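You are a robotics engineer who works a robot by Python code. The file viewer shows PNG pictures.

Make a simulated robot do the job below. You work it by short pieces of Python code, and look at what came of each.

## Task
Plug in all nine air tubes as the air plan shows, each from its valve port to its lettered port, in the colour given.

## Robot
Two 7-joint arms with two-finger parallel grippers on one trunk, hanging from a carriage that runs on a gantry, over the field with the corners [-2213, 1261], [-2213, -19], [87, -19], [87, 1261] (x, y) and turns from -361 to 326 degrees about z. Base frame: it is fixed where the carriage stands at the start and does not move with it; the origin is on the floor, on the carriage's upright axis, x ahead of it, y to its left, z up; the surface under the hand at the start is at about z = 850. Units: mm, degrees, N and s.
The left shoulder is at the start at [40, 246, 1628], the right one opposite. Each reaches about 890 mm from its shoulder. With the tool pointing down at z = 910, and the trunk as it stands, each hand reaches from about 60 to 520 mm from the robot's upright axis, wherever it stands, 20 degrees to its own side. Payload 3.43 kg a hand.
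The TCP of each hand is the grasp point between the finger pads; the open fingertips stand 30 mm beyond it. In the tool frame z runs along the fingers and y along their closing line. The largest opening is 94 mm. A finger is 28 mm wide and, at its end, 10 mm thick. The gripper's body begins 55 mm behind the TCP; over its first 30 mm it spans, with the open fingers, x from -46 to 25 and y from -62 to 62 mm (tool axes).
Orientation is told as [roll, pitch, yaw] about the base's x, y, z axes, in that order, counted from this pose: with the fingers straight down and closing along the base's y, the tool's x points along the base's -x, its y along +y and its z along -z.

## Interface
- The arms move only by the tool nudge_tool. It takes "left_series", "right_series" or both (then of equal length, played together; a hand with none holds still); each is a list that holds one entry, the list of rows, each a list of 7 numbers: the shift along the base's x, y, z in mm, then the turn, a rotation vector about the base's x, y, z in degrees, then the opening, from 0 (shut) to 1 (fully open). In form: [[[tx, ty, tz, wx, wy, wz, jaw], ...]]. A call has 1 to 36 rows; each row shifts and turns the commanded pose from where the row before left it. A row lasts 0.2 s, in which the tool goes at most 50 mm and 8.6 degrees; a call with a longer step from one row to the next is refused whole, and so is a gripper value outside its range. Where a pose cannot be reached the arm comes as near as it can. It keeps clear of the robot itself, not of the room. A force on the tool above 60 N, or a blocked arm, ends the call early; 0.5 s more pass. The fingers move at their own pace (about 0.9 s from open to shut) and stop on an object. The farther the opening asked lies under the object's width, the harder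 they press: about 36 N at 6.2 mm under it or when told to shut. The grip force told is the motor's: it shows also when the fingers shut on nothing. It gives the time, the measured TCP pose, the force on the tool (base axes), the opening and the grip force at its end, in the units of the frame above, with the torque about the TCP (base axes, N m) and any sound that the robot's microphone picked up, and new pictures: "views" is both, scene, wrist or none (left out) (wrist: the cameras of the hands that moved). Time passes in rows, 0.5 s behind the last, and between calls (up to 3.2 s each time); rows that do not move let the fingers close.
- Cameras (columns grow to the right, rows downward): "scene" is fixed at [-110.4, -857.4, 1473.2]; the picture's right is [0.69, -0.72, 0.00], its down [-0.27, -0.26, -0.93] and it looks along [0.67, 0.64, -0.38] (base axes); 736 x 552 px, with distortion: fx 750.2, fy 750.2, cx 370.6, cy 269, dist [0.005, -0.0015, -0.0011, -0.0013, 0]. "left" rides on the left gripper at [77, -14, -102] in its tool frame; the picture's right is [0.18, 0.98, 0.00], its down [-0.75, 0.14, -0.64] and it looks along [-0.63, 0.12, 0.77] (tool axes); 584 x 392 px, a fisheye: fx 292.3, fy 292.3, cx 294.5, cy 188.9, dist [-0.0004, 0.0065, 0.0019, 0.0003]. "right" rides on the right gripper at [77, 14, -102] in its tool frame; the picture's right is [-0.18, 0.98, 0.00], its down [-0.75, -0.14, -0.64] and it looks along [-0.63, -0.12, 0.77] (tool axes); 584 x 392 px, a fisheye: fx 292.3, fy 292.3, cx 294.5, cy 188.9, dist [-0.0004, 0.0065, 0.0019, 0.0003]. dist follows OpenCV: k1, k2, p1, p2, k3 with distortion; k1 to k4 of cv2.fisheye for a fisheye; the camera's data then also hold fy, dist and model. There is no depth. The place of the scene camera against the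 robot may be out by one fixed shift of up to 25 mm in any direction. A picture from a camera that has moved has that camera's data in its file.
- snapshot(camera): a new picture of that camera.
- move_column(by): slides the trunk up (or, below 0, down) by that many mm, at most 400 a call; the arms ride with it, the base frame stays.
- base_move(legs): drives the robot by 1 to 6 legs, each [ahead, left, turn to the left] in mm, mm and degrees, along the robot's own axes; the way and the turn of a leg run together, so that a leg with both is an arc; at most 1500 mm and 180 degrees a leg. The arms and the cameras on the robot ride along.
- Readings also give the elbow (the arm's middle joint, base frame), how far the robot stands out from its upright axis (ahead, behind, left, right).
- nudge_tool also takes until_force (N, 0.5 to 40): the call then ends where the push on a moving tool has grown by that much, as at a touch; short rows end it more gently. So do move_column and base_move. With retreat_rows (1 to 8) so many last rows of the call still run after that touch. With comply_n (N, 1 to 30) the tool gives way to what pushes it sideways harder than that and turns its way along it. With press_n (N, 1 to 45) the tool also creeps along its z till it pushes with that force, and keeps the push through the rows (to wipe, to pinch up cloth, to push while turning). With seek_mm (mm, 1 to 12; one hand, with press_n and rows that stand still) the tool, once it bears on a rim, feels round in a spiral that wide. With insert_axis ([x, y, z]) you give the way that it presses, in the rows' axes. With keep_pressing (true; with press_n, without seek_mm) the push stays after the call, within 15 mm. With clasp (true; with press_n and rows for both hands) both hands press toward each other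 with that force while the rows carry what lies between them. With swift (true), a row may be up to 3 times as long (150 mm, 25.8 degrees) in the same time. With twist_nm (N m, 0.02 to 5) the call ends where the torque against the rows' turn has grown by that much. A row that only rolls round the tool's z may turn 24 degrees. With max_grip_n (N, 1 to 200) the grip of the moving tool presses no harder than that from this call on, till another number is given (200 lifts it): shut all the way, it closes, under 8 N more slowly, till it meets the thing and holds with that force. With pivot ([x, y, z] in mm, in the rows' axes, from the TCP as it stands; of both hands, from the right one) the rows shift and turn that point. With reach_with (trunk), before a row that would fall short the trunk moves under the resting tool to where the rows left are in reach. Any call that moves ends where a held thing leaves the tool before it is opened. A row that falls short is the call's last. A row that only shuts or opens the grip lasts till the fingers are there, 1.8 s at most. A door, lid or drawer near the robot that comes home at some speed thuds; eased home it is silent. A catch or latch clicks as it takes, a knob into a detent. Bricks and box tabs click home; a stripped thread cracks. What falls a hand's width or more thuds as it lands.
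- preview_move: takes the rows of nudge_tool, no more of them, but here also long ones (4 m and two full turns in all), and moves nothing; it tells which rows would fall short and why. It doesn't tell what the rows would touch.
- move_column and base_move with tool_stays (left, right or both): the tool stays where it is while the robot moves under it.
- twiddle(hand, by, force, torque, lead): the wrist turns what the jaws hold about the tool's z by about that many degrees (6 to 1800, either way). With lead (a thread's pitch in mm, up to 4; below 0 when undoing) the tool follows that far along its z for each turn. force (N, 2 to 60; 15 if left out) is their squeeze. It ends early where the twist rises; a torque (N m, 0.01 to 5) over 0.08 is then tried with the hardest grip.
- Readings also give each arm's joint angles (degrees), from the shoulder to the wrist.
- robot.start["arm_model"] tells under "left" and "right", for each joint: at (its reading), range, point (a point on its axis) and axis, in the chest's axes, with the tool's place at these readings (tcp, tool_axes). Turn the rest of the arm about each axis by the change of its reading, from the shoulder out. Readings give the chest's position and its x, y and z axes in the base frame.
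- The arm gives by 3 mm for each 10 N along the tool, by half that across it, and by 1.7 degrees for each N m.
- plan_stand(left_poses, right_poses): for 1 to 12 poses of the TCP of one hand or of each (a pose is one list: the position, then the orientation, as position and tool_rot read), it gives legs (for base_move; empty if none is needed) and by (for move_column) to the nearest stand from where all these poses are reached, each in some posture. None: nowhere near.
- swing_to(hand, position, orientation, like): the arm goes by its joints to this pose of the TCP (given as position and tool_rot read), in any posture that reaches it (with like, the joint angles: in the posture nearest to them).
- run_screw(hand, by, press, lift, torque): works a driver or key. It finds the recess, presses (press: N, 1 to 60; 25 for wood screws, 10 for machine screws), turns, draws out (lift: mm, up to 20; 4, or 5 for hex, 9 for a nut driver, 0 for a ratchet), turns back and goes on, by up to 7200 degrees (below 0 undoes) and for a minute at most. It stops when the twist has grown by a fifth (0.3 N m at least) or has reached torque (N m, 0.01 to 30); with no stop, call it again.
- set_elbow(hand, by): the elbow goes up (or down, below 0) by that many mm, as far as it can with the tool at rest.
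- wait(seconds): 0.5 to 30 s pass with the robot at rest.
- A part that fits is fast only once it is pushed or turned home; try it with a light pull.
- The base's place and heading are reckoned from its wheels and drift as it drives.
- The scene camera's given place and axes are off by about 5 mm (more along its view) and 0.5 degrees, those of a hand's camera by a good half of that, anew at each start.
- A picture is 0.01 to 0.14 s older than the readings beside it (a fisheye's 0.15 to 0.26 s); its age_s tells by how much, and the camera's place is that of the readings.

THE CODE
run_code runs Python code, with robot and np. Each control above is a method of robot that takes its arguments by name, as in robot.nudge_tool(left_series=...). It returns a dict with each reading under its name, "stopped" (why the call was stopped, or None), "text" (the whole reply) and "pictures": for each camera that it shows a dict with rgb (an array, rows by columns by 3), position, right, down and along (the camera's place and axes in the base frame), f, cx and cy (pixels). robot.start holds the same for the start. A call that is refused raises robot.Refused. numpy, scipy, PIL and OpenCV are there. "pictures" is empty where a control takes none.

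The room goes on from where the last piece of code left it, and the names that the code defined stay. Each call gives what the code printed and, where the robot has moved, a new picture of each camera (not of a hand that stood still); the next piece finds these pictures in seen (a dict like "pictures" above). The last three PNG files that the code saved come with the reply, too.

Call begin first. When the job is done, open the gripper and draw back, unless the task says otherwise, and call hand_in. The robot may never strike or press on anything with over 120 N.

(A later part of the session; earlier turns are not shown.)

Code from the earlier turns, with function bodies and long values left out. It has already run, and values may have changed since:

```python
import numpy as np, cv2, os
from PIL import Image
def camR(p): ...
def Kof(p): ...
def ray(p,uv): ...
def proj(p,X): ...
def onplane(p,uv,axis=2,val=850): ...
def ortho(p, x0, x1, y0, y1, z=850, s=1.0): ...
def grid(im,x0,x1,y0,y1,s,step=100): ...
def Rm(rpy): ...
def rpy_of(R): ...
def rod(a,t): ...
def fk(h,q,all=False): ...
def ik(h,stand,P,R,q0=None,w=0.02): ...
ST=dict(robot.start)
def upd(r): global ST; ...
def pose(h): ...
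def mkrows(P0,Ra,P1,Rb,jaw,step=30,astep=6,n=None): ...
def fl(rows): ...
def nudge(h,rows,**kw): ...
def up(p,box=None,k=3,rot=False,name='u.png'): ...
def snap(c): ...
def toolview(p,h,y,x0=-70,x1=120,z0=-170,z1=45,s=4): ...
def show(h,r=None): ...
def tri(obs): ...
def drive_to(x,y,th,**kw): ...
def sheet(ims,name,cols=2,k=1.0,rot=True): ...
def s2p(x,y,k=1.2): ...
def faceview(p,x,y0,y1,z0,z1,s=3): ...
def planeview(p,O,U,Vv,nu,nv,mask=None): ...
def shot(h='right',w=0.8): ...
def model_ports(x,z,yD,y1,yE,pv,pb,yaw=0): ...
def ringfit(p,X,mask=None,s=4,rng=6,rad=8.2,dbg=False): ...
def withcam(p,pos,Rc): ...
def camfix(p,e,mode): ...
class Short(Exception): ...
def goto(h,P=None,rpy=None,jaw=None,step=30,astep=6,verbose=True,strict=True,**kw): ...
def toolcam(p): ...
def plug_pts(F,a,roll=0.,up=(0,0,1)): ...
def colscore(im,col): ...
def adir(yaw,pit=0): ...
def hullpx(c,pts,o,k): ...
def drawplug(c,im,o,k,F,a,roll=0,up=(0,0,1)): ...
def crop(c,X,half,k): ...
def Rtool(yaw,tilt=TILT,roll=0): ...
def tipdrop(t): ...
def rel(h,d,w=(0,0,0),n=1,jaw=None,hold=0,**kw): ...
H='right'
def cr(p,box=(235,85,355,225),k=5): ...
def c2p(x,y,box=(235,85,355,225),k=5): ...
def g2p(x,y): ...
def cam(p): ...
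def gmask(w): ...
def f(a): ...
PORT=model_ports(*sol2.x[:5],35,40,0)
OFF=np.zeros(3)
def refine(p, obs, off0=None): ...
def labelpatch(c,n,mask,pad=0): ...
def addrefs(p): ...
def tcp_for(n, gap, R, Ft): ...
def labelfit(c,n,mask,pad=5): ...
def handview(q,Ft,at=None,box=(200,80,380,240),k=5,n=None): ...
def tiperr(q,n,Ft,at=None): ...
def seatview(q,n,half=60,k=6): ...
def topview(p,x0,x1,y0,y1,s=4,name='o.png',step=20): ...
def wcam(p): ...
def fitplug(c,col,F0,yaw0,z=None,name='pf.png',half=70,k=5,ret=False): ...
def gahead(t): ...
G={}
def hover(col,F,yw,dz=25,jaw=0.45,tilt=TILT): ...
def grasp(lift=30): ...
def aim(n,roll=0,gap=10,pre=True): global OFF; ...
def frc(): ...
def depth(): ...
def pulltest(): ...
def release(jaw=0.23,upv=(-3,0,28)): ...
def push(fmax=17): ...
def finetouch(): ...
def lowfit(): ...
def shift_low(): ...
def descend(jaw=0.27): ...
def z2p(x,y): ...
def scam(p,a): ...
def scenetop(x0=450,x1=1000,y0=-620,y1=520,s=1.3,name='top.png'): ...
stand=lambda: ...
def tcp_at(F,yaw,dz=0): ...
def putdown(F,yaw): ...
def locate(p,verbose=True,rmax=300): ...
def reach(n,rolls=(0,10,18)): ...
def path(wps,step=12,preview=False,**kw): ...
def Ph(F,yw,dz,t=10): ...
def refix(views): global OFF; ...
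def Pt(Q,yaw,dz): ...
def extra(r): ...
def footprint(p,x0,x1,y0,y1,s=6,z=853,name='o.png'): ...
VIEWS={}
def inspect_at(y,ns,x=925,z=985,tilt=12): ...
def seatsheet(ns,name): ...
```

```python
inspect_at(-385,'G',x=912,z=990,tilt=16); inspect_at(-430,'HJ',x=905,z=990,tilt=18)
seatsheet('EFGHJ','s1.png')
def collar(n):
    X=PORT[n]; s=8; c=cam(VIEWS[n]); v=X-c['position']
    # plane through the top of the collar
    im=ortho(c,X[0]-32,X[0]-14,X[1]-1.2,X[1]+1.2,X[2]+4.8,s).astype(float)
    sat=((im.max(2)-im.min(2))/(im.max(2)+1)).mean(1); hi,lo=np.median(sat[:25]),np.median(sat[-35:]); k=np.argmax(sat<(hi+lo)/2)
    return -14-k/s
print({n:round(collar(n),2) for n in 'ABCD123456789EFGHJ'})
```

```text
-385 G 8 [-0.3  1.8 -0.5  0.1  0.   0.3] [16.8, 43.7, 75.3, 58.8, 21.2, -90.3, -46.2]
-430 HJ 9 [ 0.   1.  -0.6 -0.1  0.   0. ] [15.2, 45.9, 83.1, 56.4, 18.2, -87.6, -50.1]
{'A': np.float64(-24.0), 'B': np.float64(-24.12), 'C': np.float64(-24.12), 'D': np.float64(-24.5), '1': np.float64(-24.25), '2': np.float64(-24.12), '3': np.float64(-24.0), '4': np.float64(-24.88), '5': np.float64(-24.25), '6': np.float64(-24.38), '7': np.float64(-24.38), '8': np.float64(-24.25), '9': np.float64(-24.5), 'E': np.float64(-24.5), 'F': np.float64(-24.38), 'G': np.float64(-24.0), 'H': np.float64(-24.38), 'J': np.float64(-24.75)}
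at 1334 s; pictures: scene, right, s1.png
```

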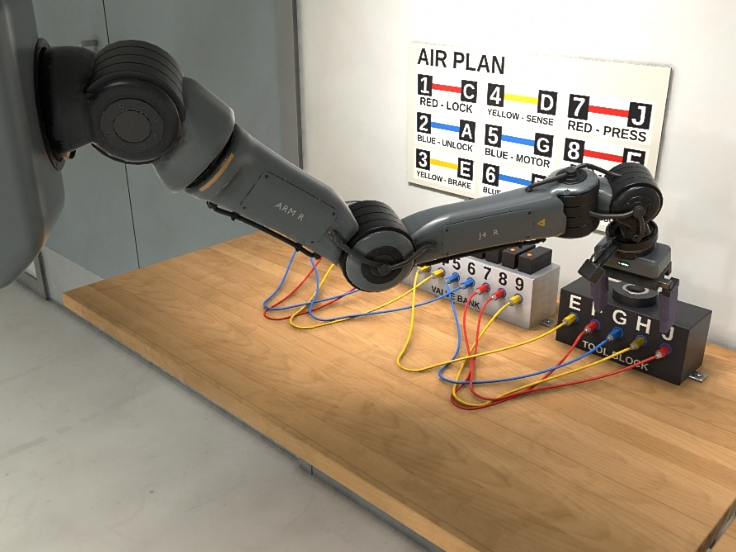

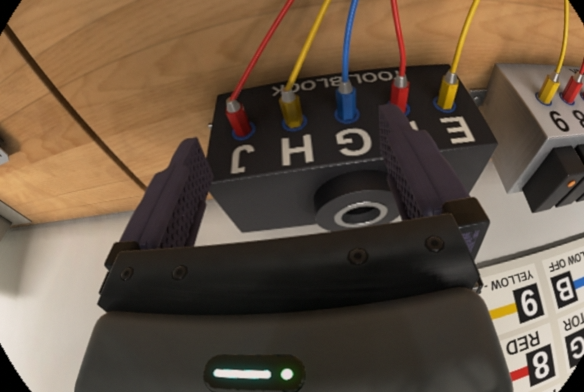

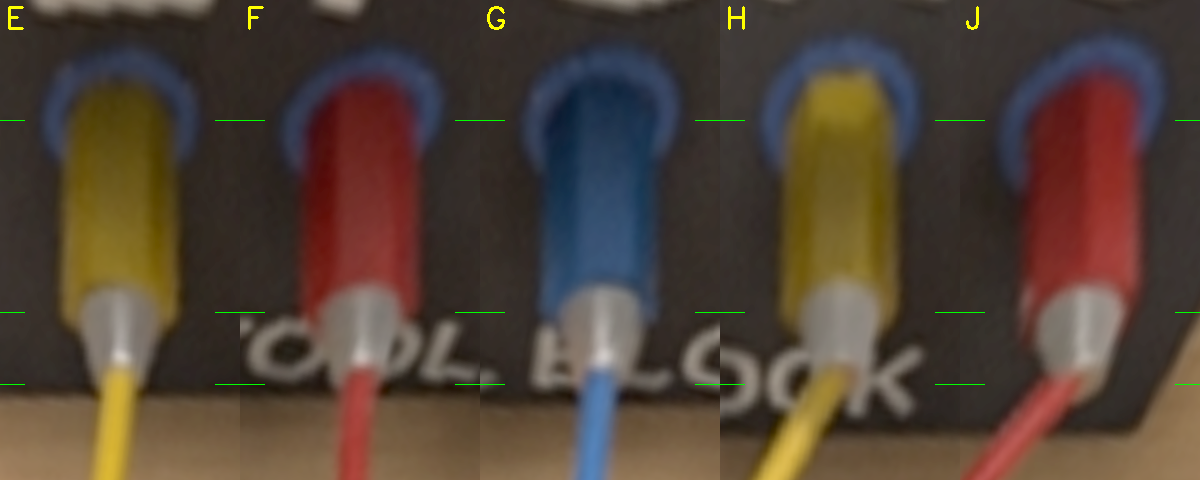

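```python
path([(np.array([890,-300,1000.]),Rtool(0,18)),(np.array([900,-24,990.]),Rtool(0,14))],step=20); print(ST['right_joint angles'])
Rg=Rtool(0,10); G.update(tilt=10,col='yellow',n='4'); G['Ft']=Rg.T@np.array([23.5,0,-tipdrop(10)+6-0.7]); G['at']=Rg.T@np.array([1.,0,0])
Pt4=PORT['4']-[0.6,0,0]-Rg@G['Ft']
goto(H,Pt4+[0,0,18]-OFF,Rg,jaw=0.22,step=8,until_force=4)
for it in range(2):
    p=shot(); q=locate(p); e=Pt4+[0,0,18]-q['P']; print(np.round(e,2))
    if np.abs(e).max()<0.5: break
    rel(H,e,n=1)
r=rel(H,[0,0,-18],n=6,until_force=3); show(H)
p=shot(); q=locate(p); print(np.round(Pt4-q['P'],2),ST['right_joint angles']); sheet([handview(q,G['Ft'],G['at'],n='4')],'h.png',1,0.8)
```

```text
right t 1338.7 P [898.5, -24.4, 989.3] rot [-0.1, -13.8, -0.1] F [0.4, 1.0, -0.1] T [0.02, 0.04, -0.04] w 94.0 0.1 stop: None []
[24.7, 27.7, 28.3, 75.6, 37.1, -99.5, -17.3]
right t 1341.2 P [930.6, -24.1, 949.7] rot [0.1, -10.0, 0.0] F [-0.3, 0.1, -0.6] T [-0.01, 0.01, 0.03] w 20.7 0.1 stop: None []
locate [ 1.06  1.37 -0.45 -0.05  0.02 -0.02] f1:0.3 L1:0.1 L2:0.1 L3:0.1 L4:0.1 L6:0.1 f7:0.2 L7:0.1 f8:0.4 L8:0.2 f9:0.6 L9:0.2 LE:0.1
[-1.15 -0.29 -0.88]
locate [ 0.05  0.7   0.77 -0.05  0.   -0.03] f1:0.3 L1:0.2 L2:0.1 L3:0.0 L4:0.1 L6:0.0 f7:0.3 L7:0.1 f8:0.5 L8:0.1 L9:0.2 LE:0.1
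[-0.34  0.39  0.2 ]
right t 1344.7 P [929.8, -25.1, 930.1] rot [0.1, -10.1, 0.0] F [0.0, 0.2, -0.1] T [0.01, -0.01, 0.0] w 20.7 0.1 stop: None []
locate [ 1.09  1.72 -0.41 -0.07  0.   -0.04] f1:0.4 L1:0.2 L2:0.1 L3:0.1 L6:0.1 f7:0.3 L7:0.0 f8:0.4 L8:0.1 L9:0.1 LE:0.1
[-0.28  0.36  0.68] [33.3, 27.2, 33.1, 56.1, 31.3, -87.9, -17.9]
at 1345 s; pictures: scene, right, h.png
```

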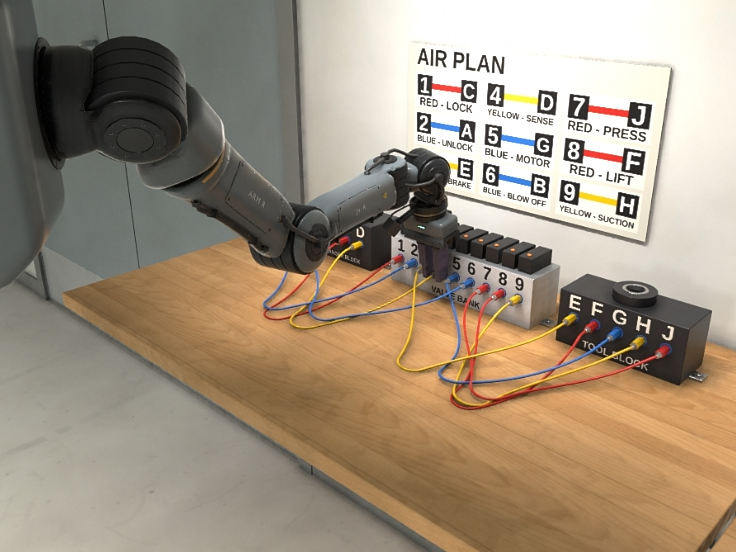

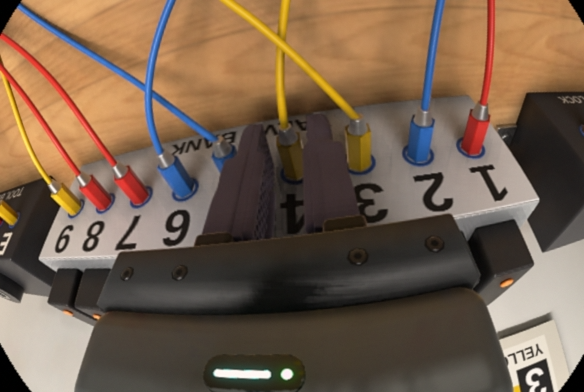

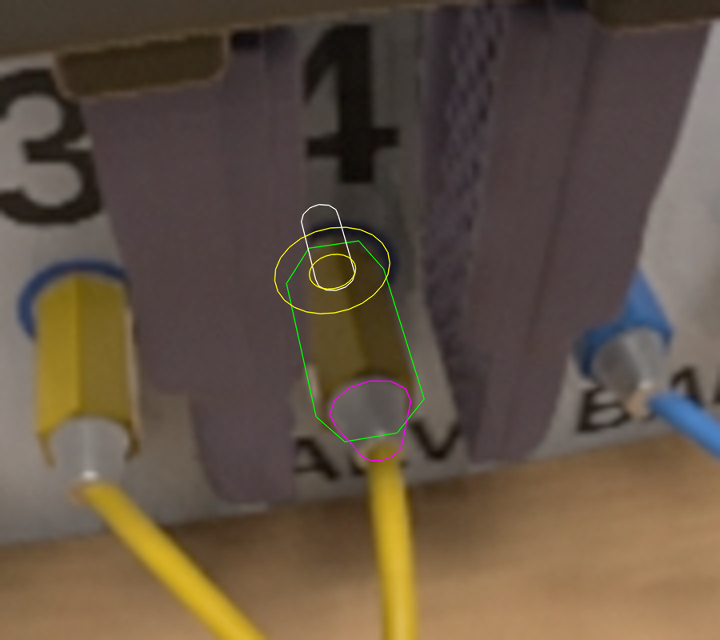

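```python
rel(H,[0,0,0],jaw=0.0); print(ST['right_grip_width'],frc()); print(depth())
for i in range(8):
    r=rel(H,[1.2,0,0],hold=3); print(frc(),extra(r))
    if r['stopped'] or -frc()[0]>17: break
G['dep']=depth(); print(G['dep'])
pulltest(); release(jaw=0.21)
inspect_at(-7,'34'); print(collar('3'),collar('4')); seatsheet('34','s2.png')
```

```text
11.0 [ 0.   0.6 -0.3]
[13.6433969  -0.03810897 -0.70261569]
[-3.9  0.3  2.4] []
[-8.3 -0.9  3.9] []
[-9.  -1.2  3.8] []
[-11.3  -1.6   5.3] []
[-15.7  -1.7   6.3] []
[-19.   -1.4   9.2] []
[14.28782063  0.14700121 -0.85087943]
pull [ 7.2 -0.5 -0.3] depth [14.2   0.18 -0.69]
rest [ 1.5 -1.2 -0.2]
open force [0.8 0.  0.7]
-7 34 15 [ 0.1  1.1 -0.2  0.   0.   0.3] [32.5, 28.6, 27.3, 64.7, 33.7, -95.9, -15.9]
-24.375 -24.375
at 1366 s; pictures: scene, right, s.png, s2.png
```

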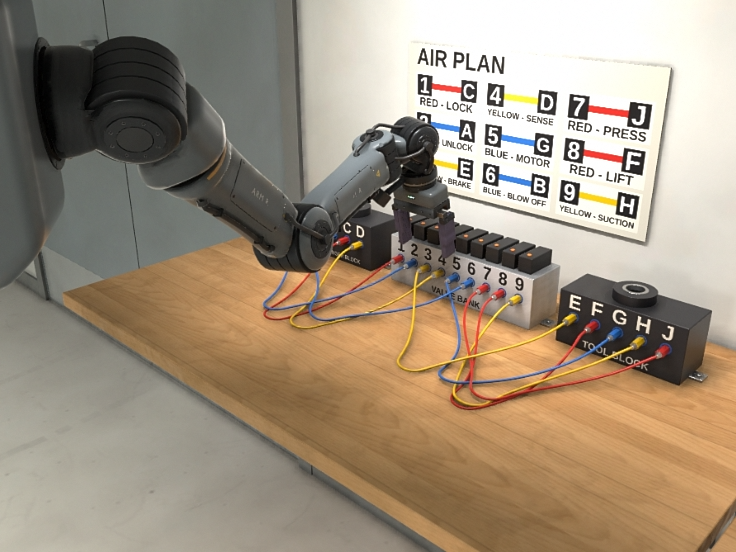

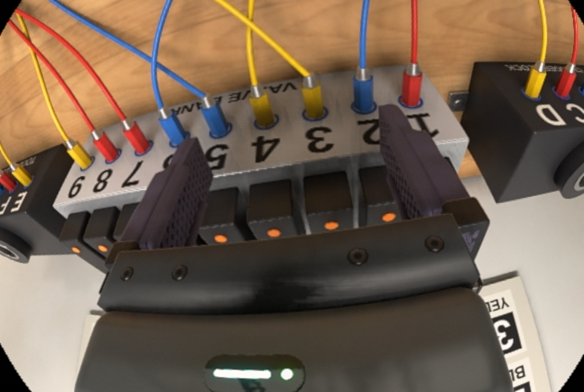

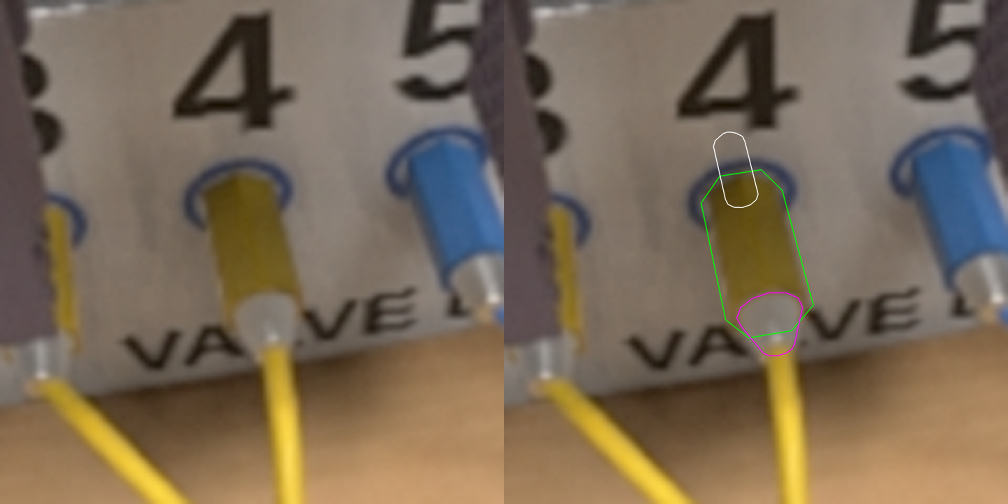

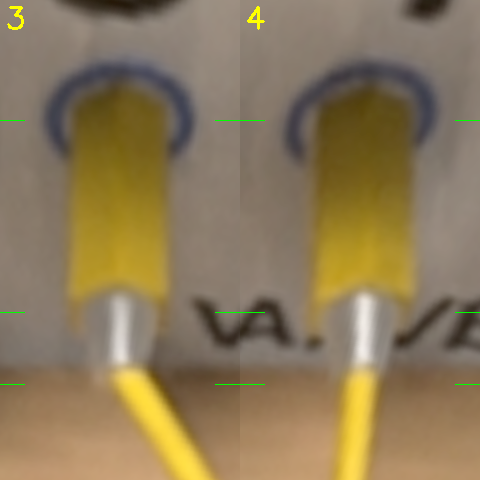

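```python
path([(np.array([880,-100,1010.]),Rtool(0,22)),(np.array([850,-290,1060.]),Rtool(0,26))],step=20)
p=shot(); print(ST['right_joint angles'])
r=upd(robot.move_column(by=110)); print(r['stopped'])
goto(H,np.array([800,-280,1080.]),Rtool(0,20),step=15); print(ST['right_joint angles'])
p=shot(); Image.fromarray(p['rgb'][::-1,::-1].copy()).resize((1460,980),Image.LANCZOS).save('v1.png'); topview(p,640,1000,-520,-20,s=3)
```

```text
right t 1369.8 P [849.8, -290.9, 1058.3] rot [0.0, -26.0, 0.1] F [0.1, 0.1, 0.5] T [0.03, -0.03, 0.01] w 94.0 0.1 stop: None []
[10.2, 27.5, 67.8, 97.2, 32.0, -103.0, -44.9]
None
right t 1374.2 P [800.4, -279.1, 1078.6] rot [-0.2, -20.3, 0.1] F [-0.2, -0.5, 0.3] T [-0.01, -0.03, -0.02] w 94.0 0.1 stop: None []
[6.2, 17.1, 68.9, 99.3, 34.1, -99.2, -47.5]
at 1375 s; pictures: scene, right, left, v1.png, o.png
```

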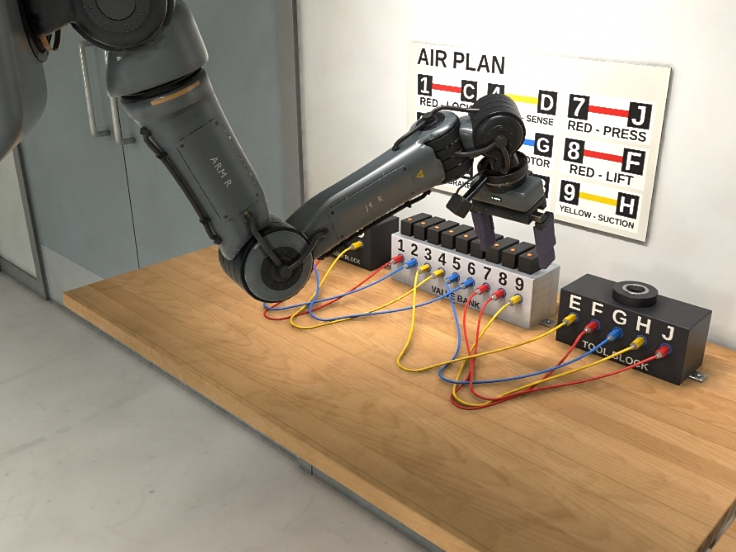

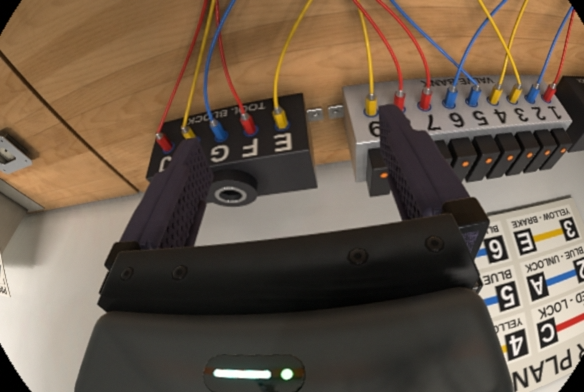

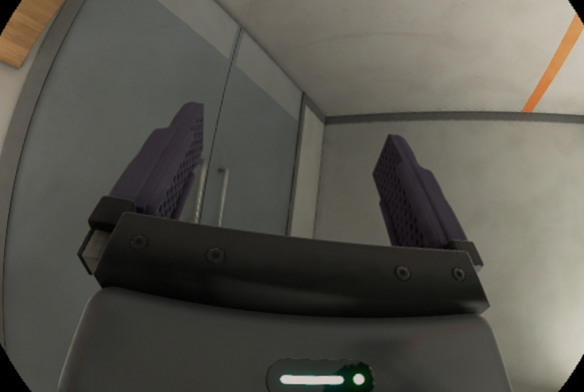

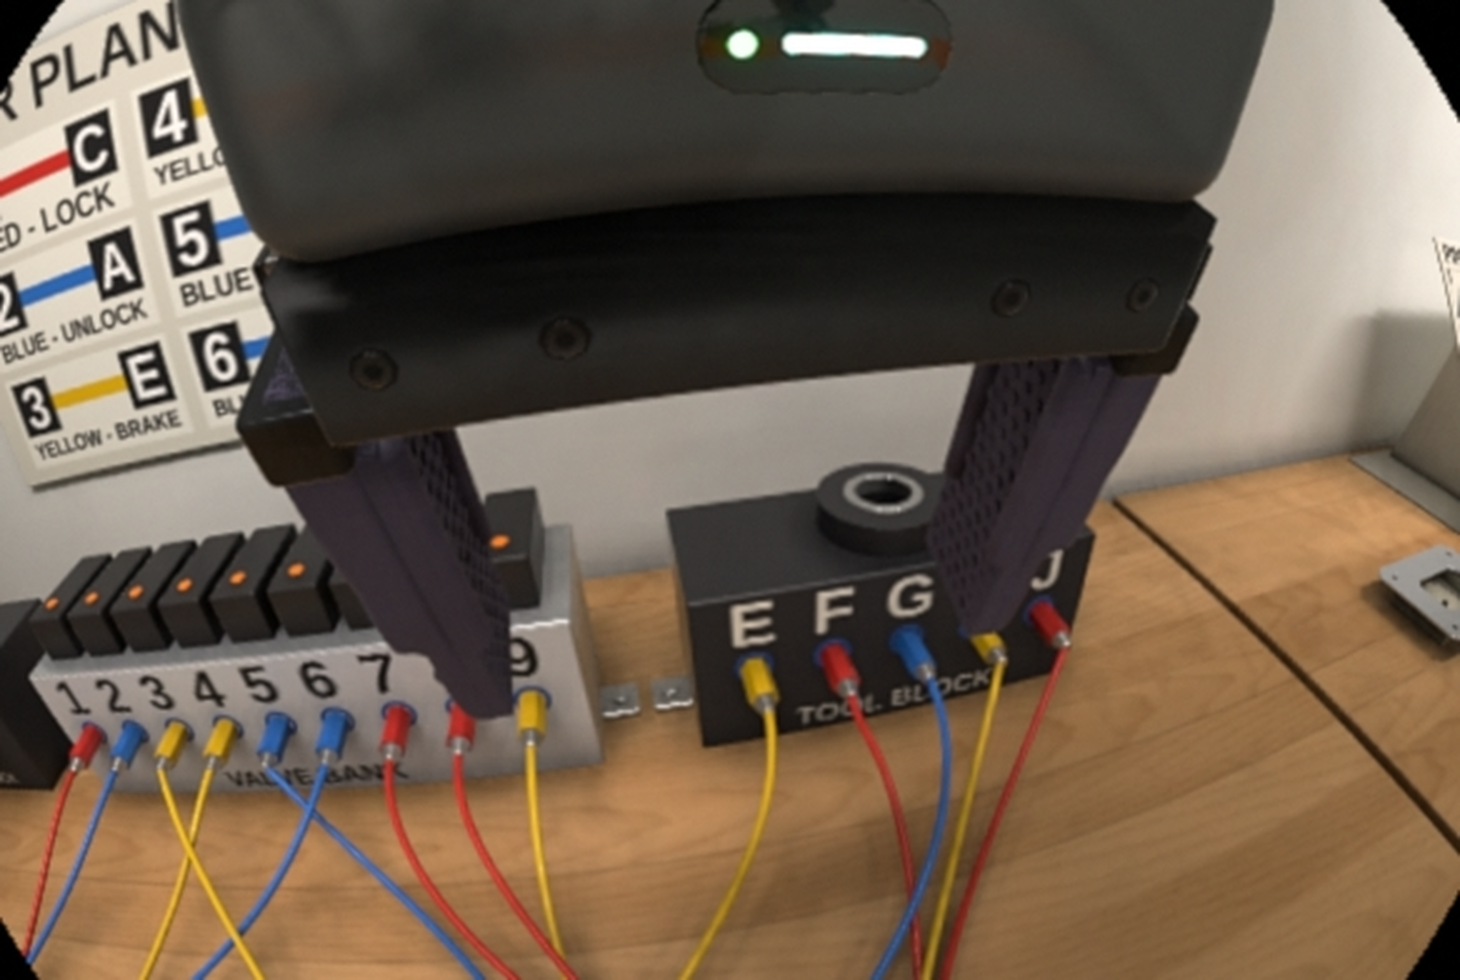

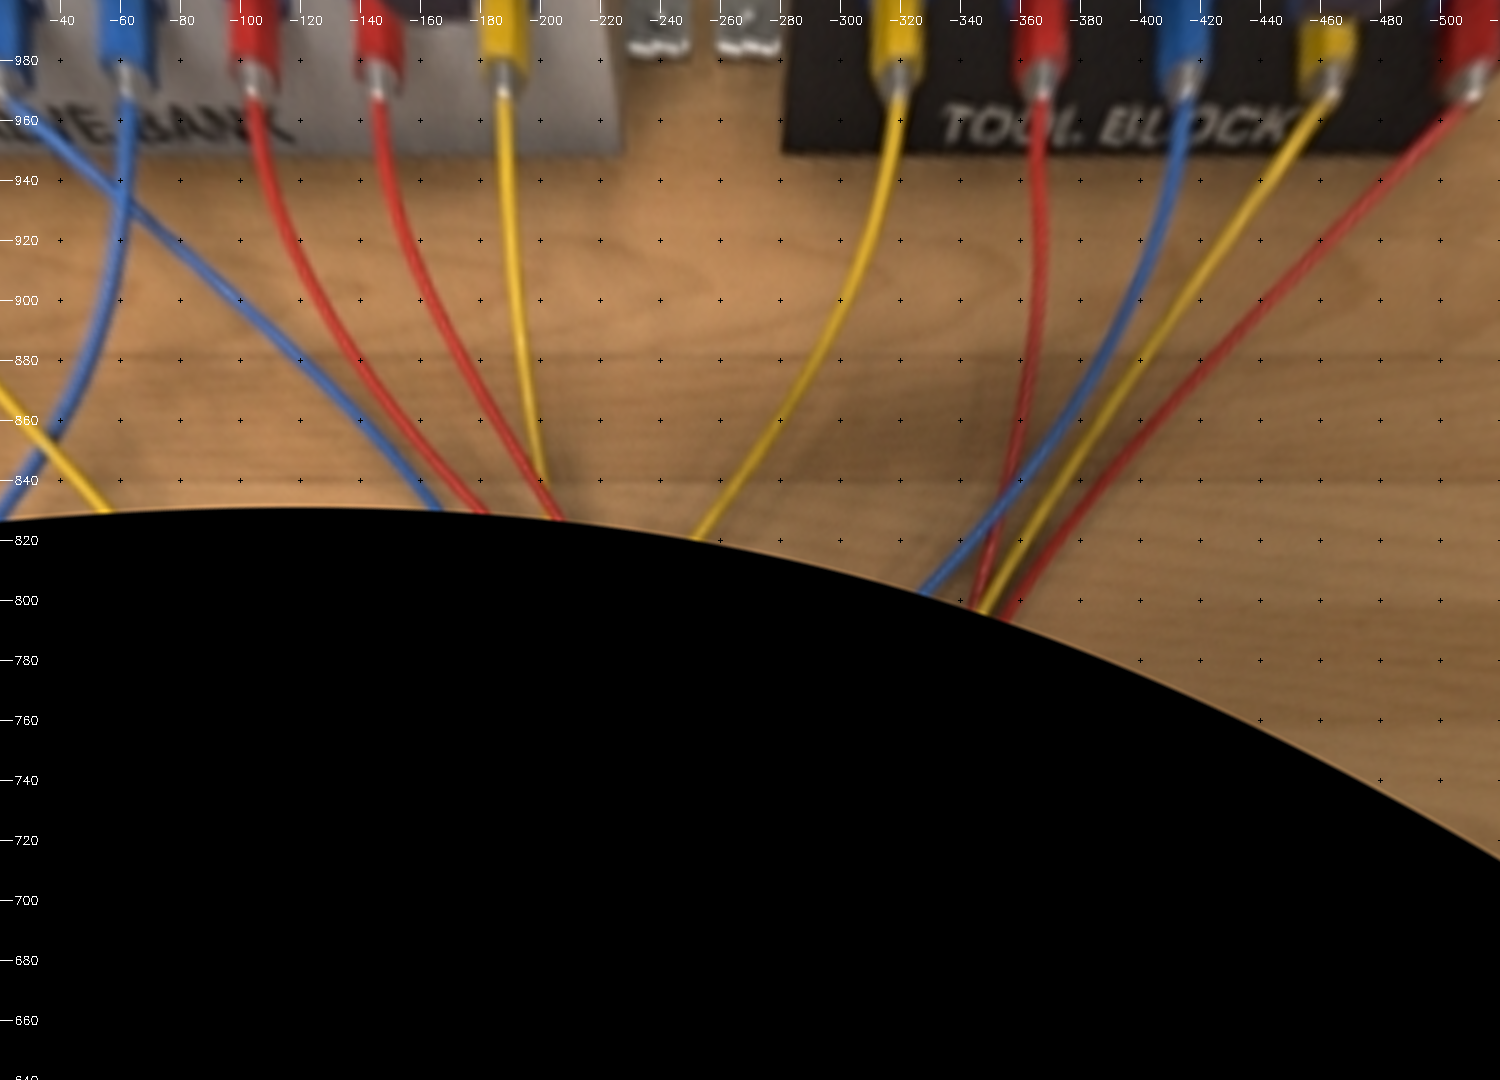

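```python
drive_to(-110,-12,55.4); goto(H,np.array([665,-280,985.]),Rtool(0,10),step=15)
p=shot(); topview(p,640,900,-420,-130,s=4.5,name='o.png')
drive_to(-400,-12,55.4); P,R=pose(H); goto(H,P+[0,100,100],Rtool(0,25),step=20)
upd(robot.wait(seconds=3)); scenetop(x0=550,x1=1050,y0=-520,y1=460,s=1.6)
ps=robot.snapshot(camera='scene')['pictures']['scene']; Image.fromarray(ps['rgb'][30:430,240:730]).resize((1470,1200),Image.LANCZOS).save('v2.png')
print(ST['right_grip_width'],ST['left_grip_width'],ST['right_position'],ST['left_position'])
```

```text
drive [-106.9, -10.6, 55.2] [-109.4, -12.2, 1436.6] None []
right t 1378.8 P [665.5, -277.9, 985.6] rot [0.0, -9.8, -0.1] F [-1.0, -0.6, 1.0] T [-0.01, -0.03, 0.02] w 94.0 0.1 stop: None []
drive [-402.5, -14.2, 55.5] [-399.9, -13.2, 1436.5] None []
right t 1383.9 P [376.9, -178.0, 1086.3] rot [-0.1, -25.1, 0.0] F [0.3, 0.4, 0.7] T [-0.02, -0.02, 0.02] w 94.0 0.0 stop: None []
94.0 94.1 [376.6, -177.7, 1086.1] [-310.6, 608.2, 1185.8]
at 1387 s; pictures: scene, right, left, o.png, top.png, v2.png
```

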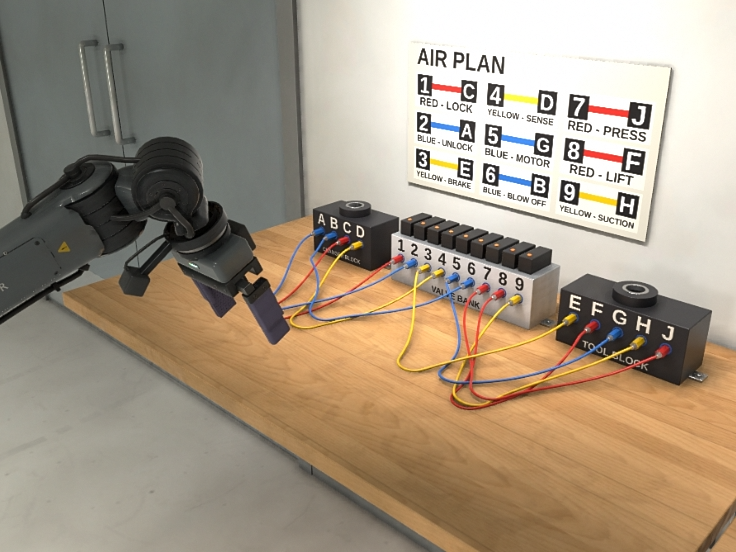

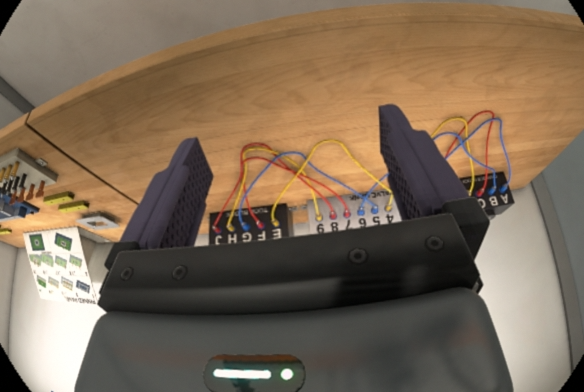

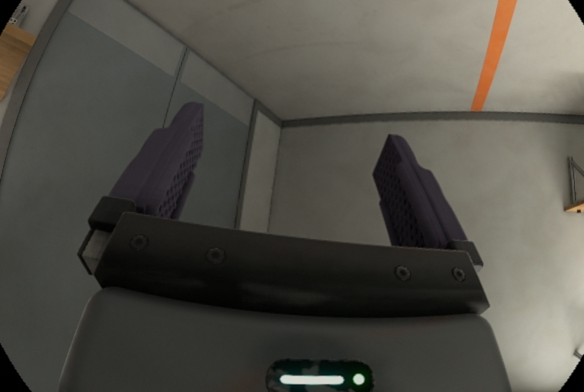

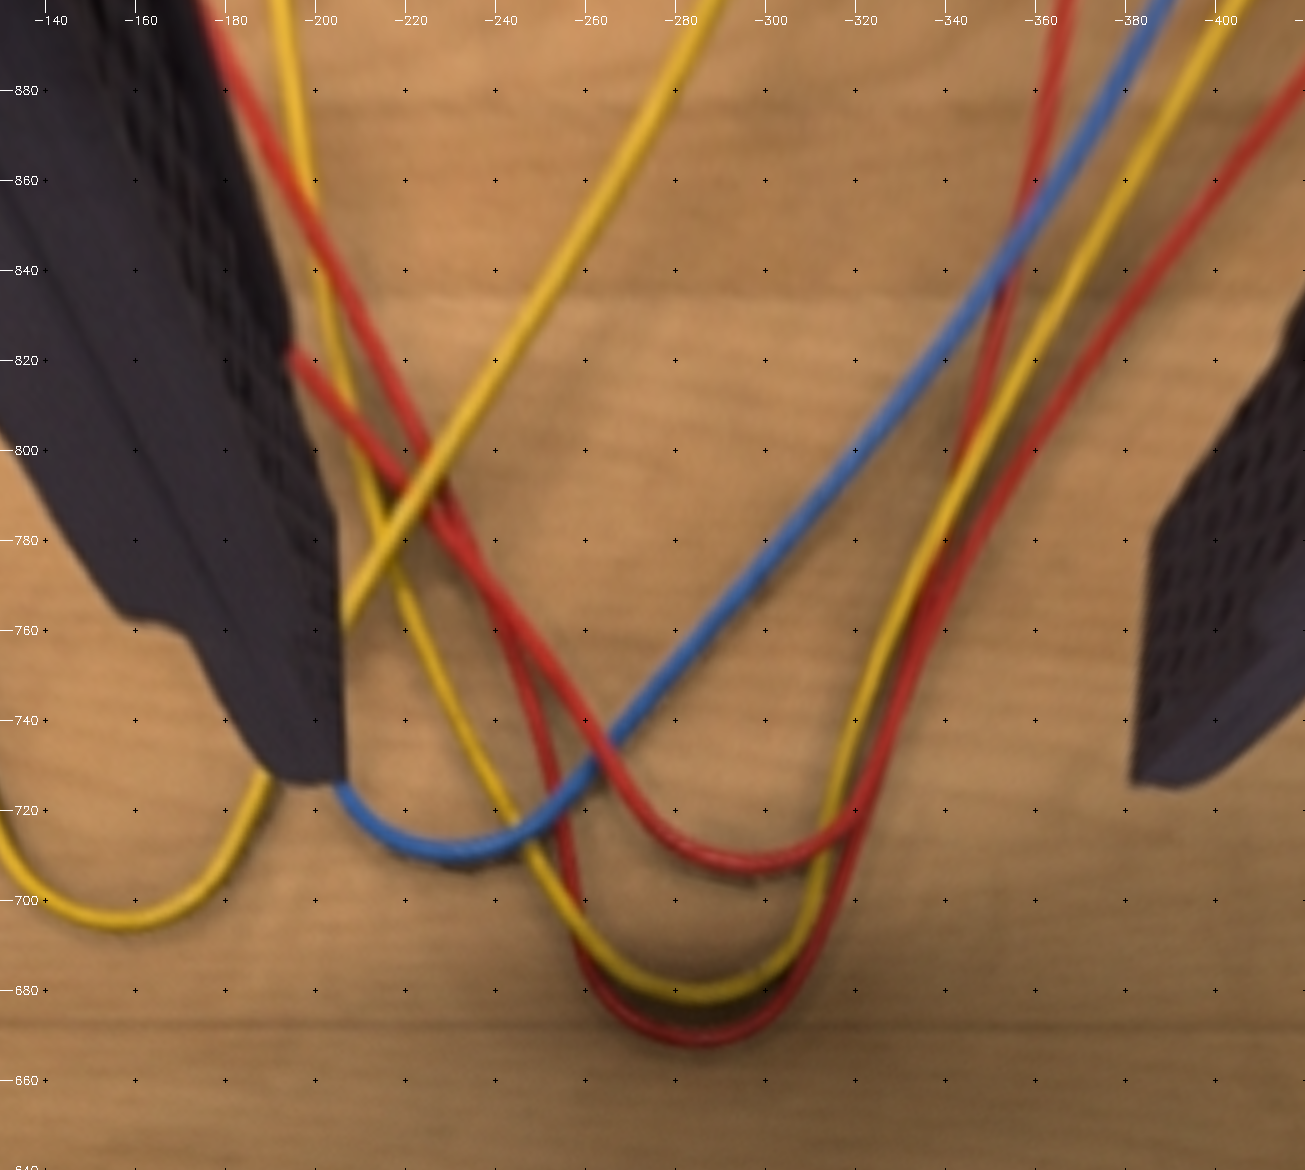

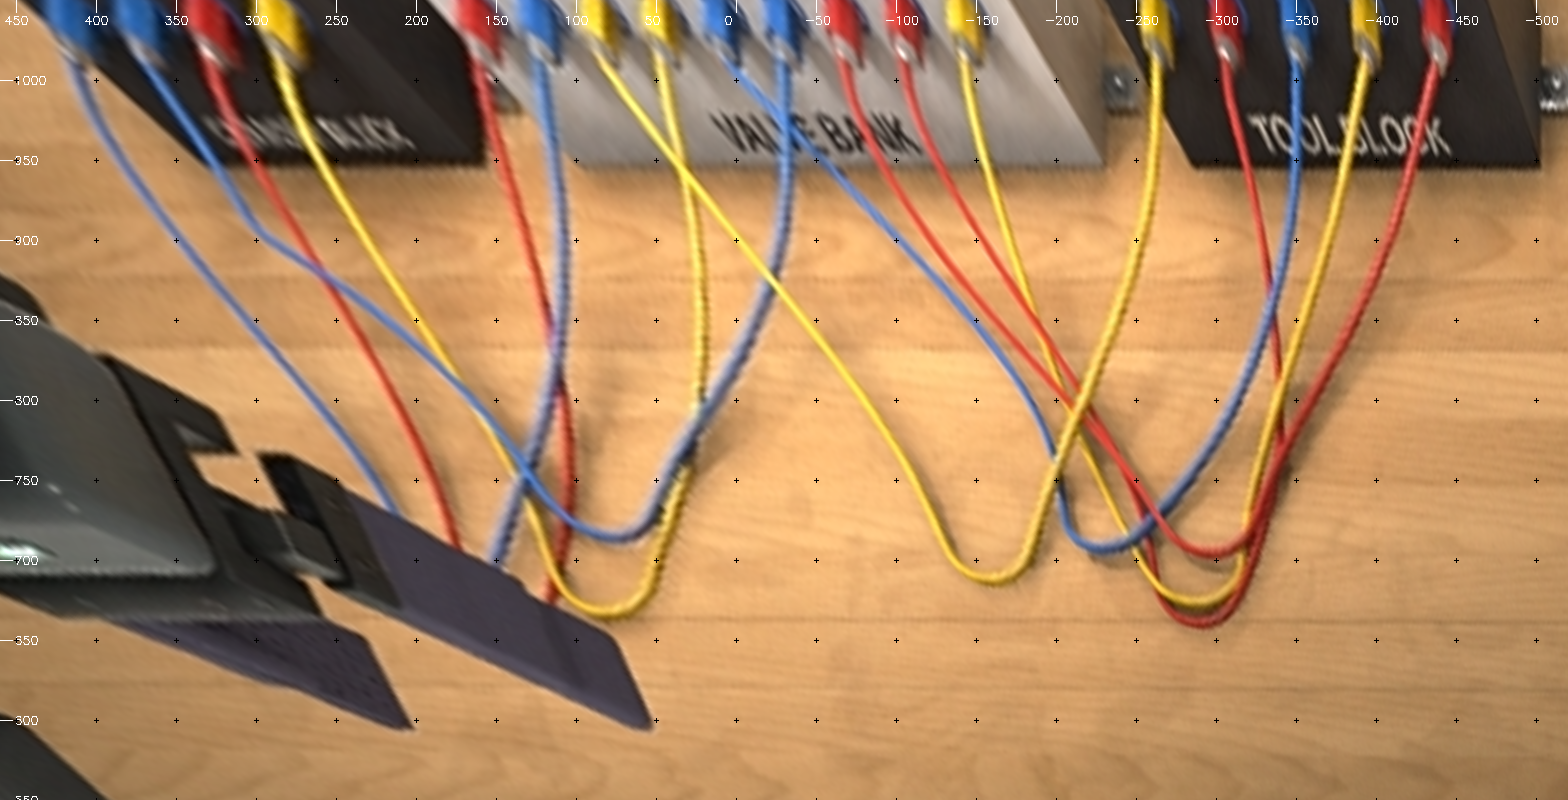

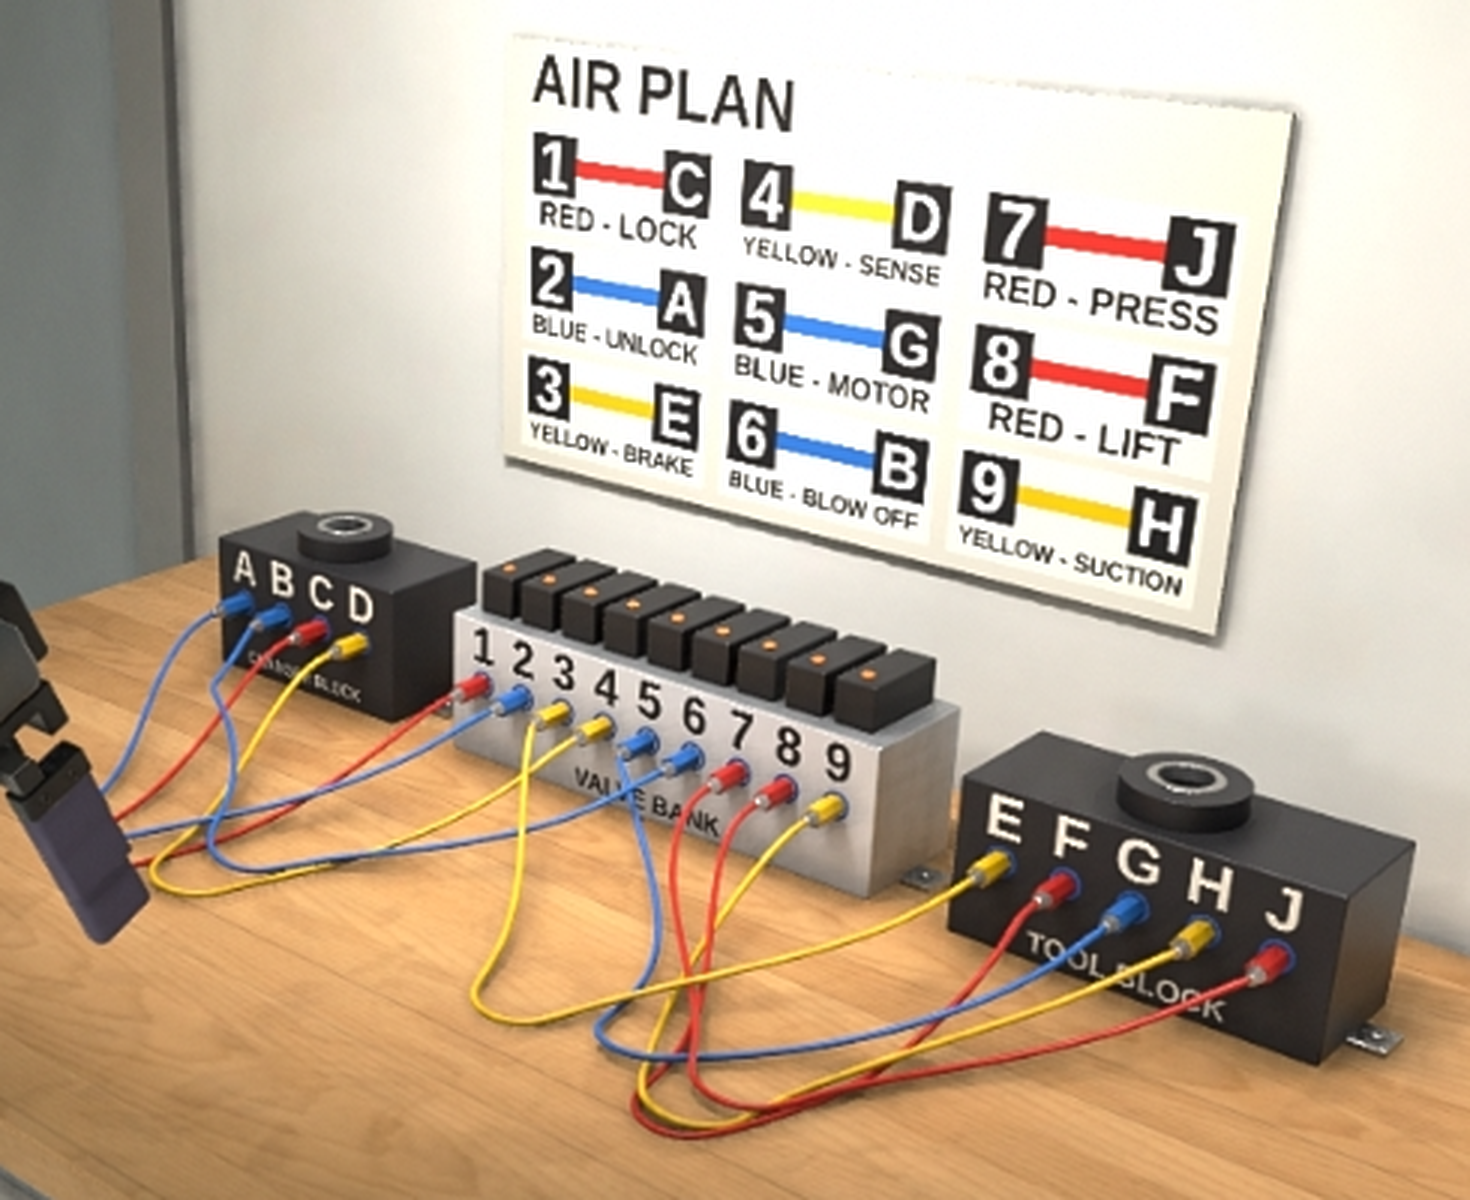

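Request:
hand_in()

```text
Handed in.
```

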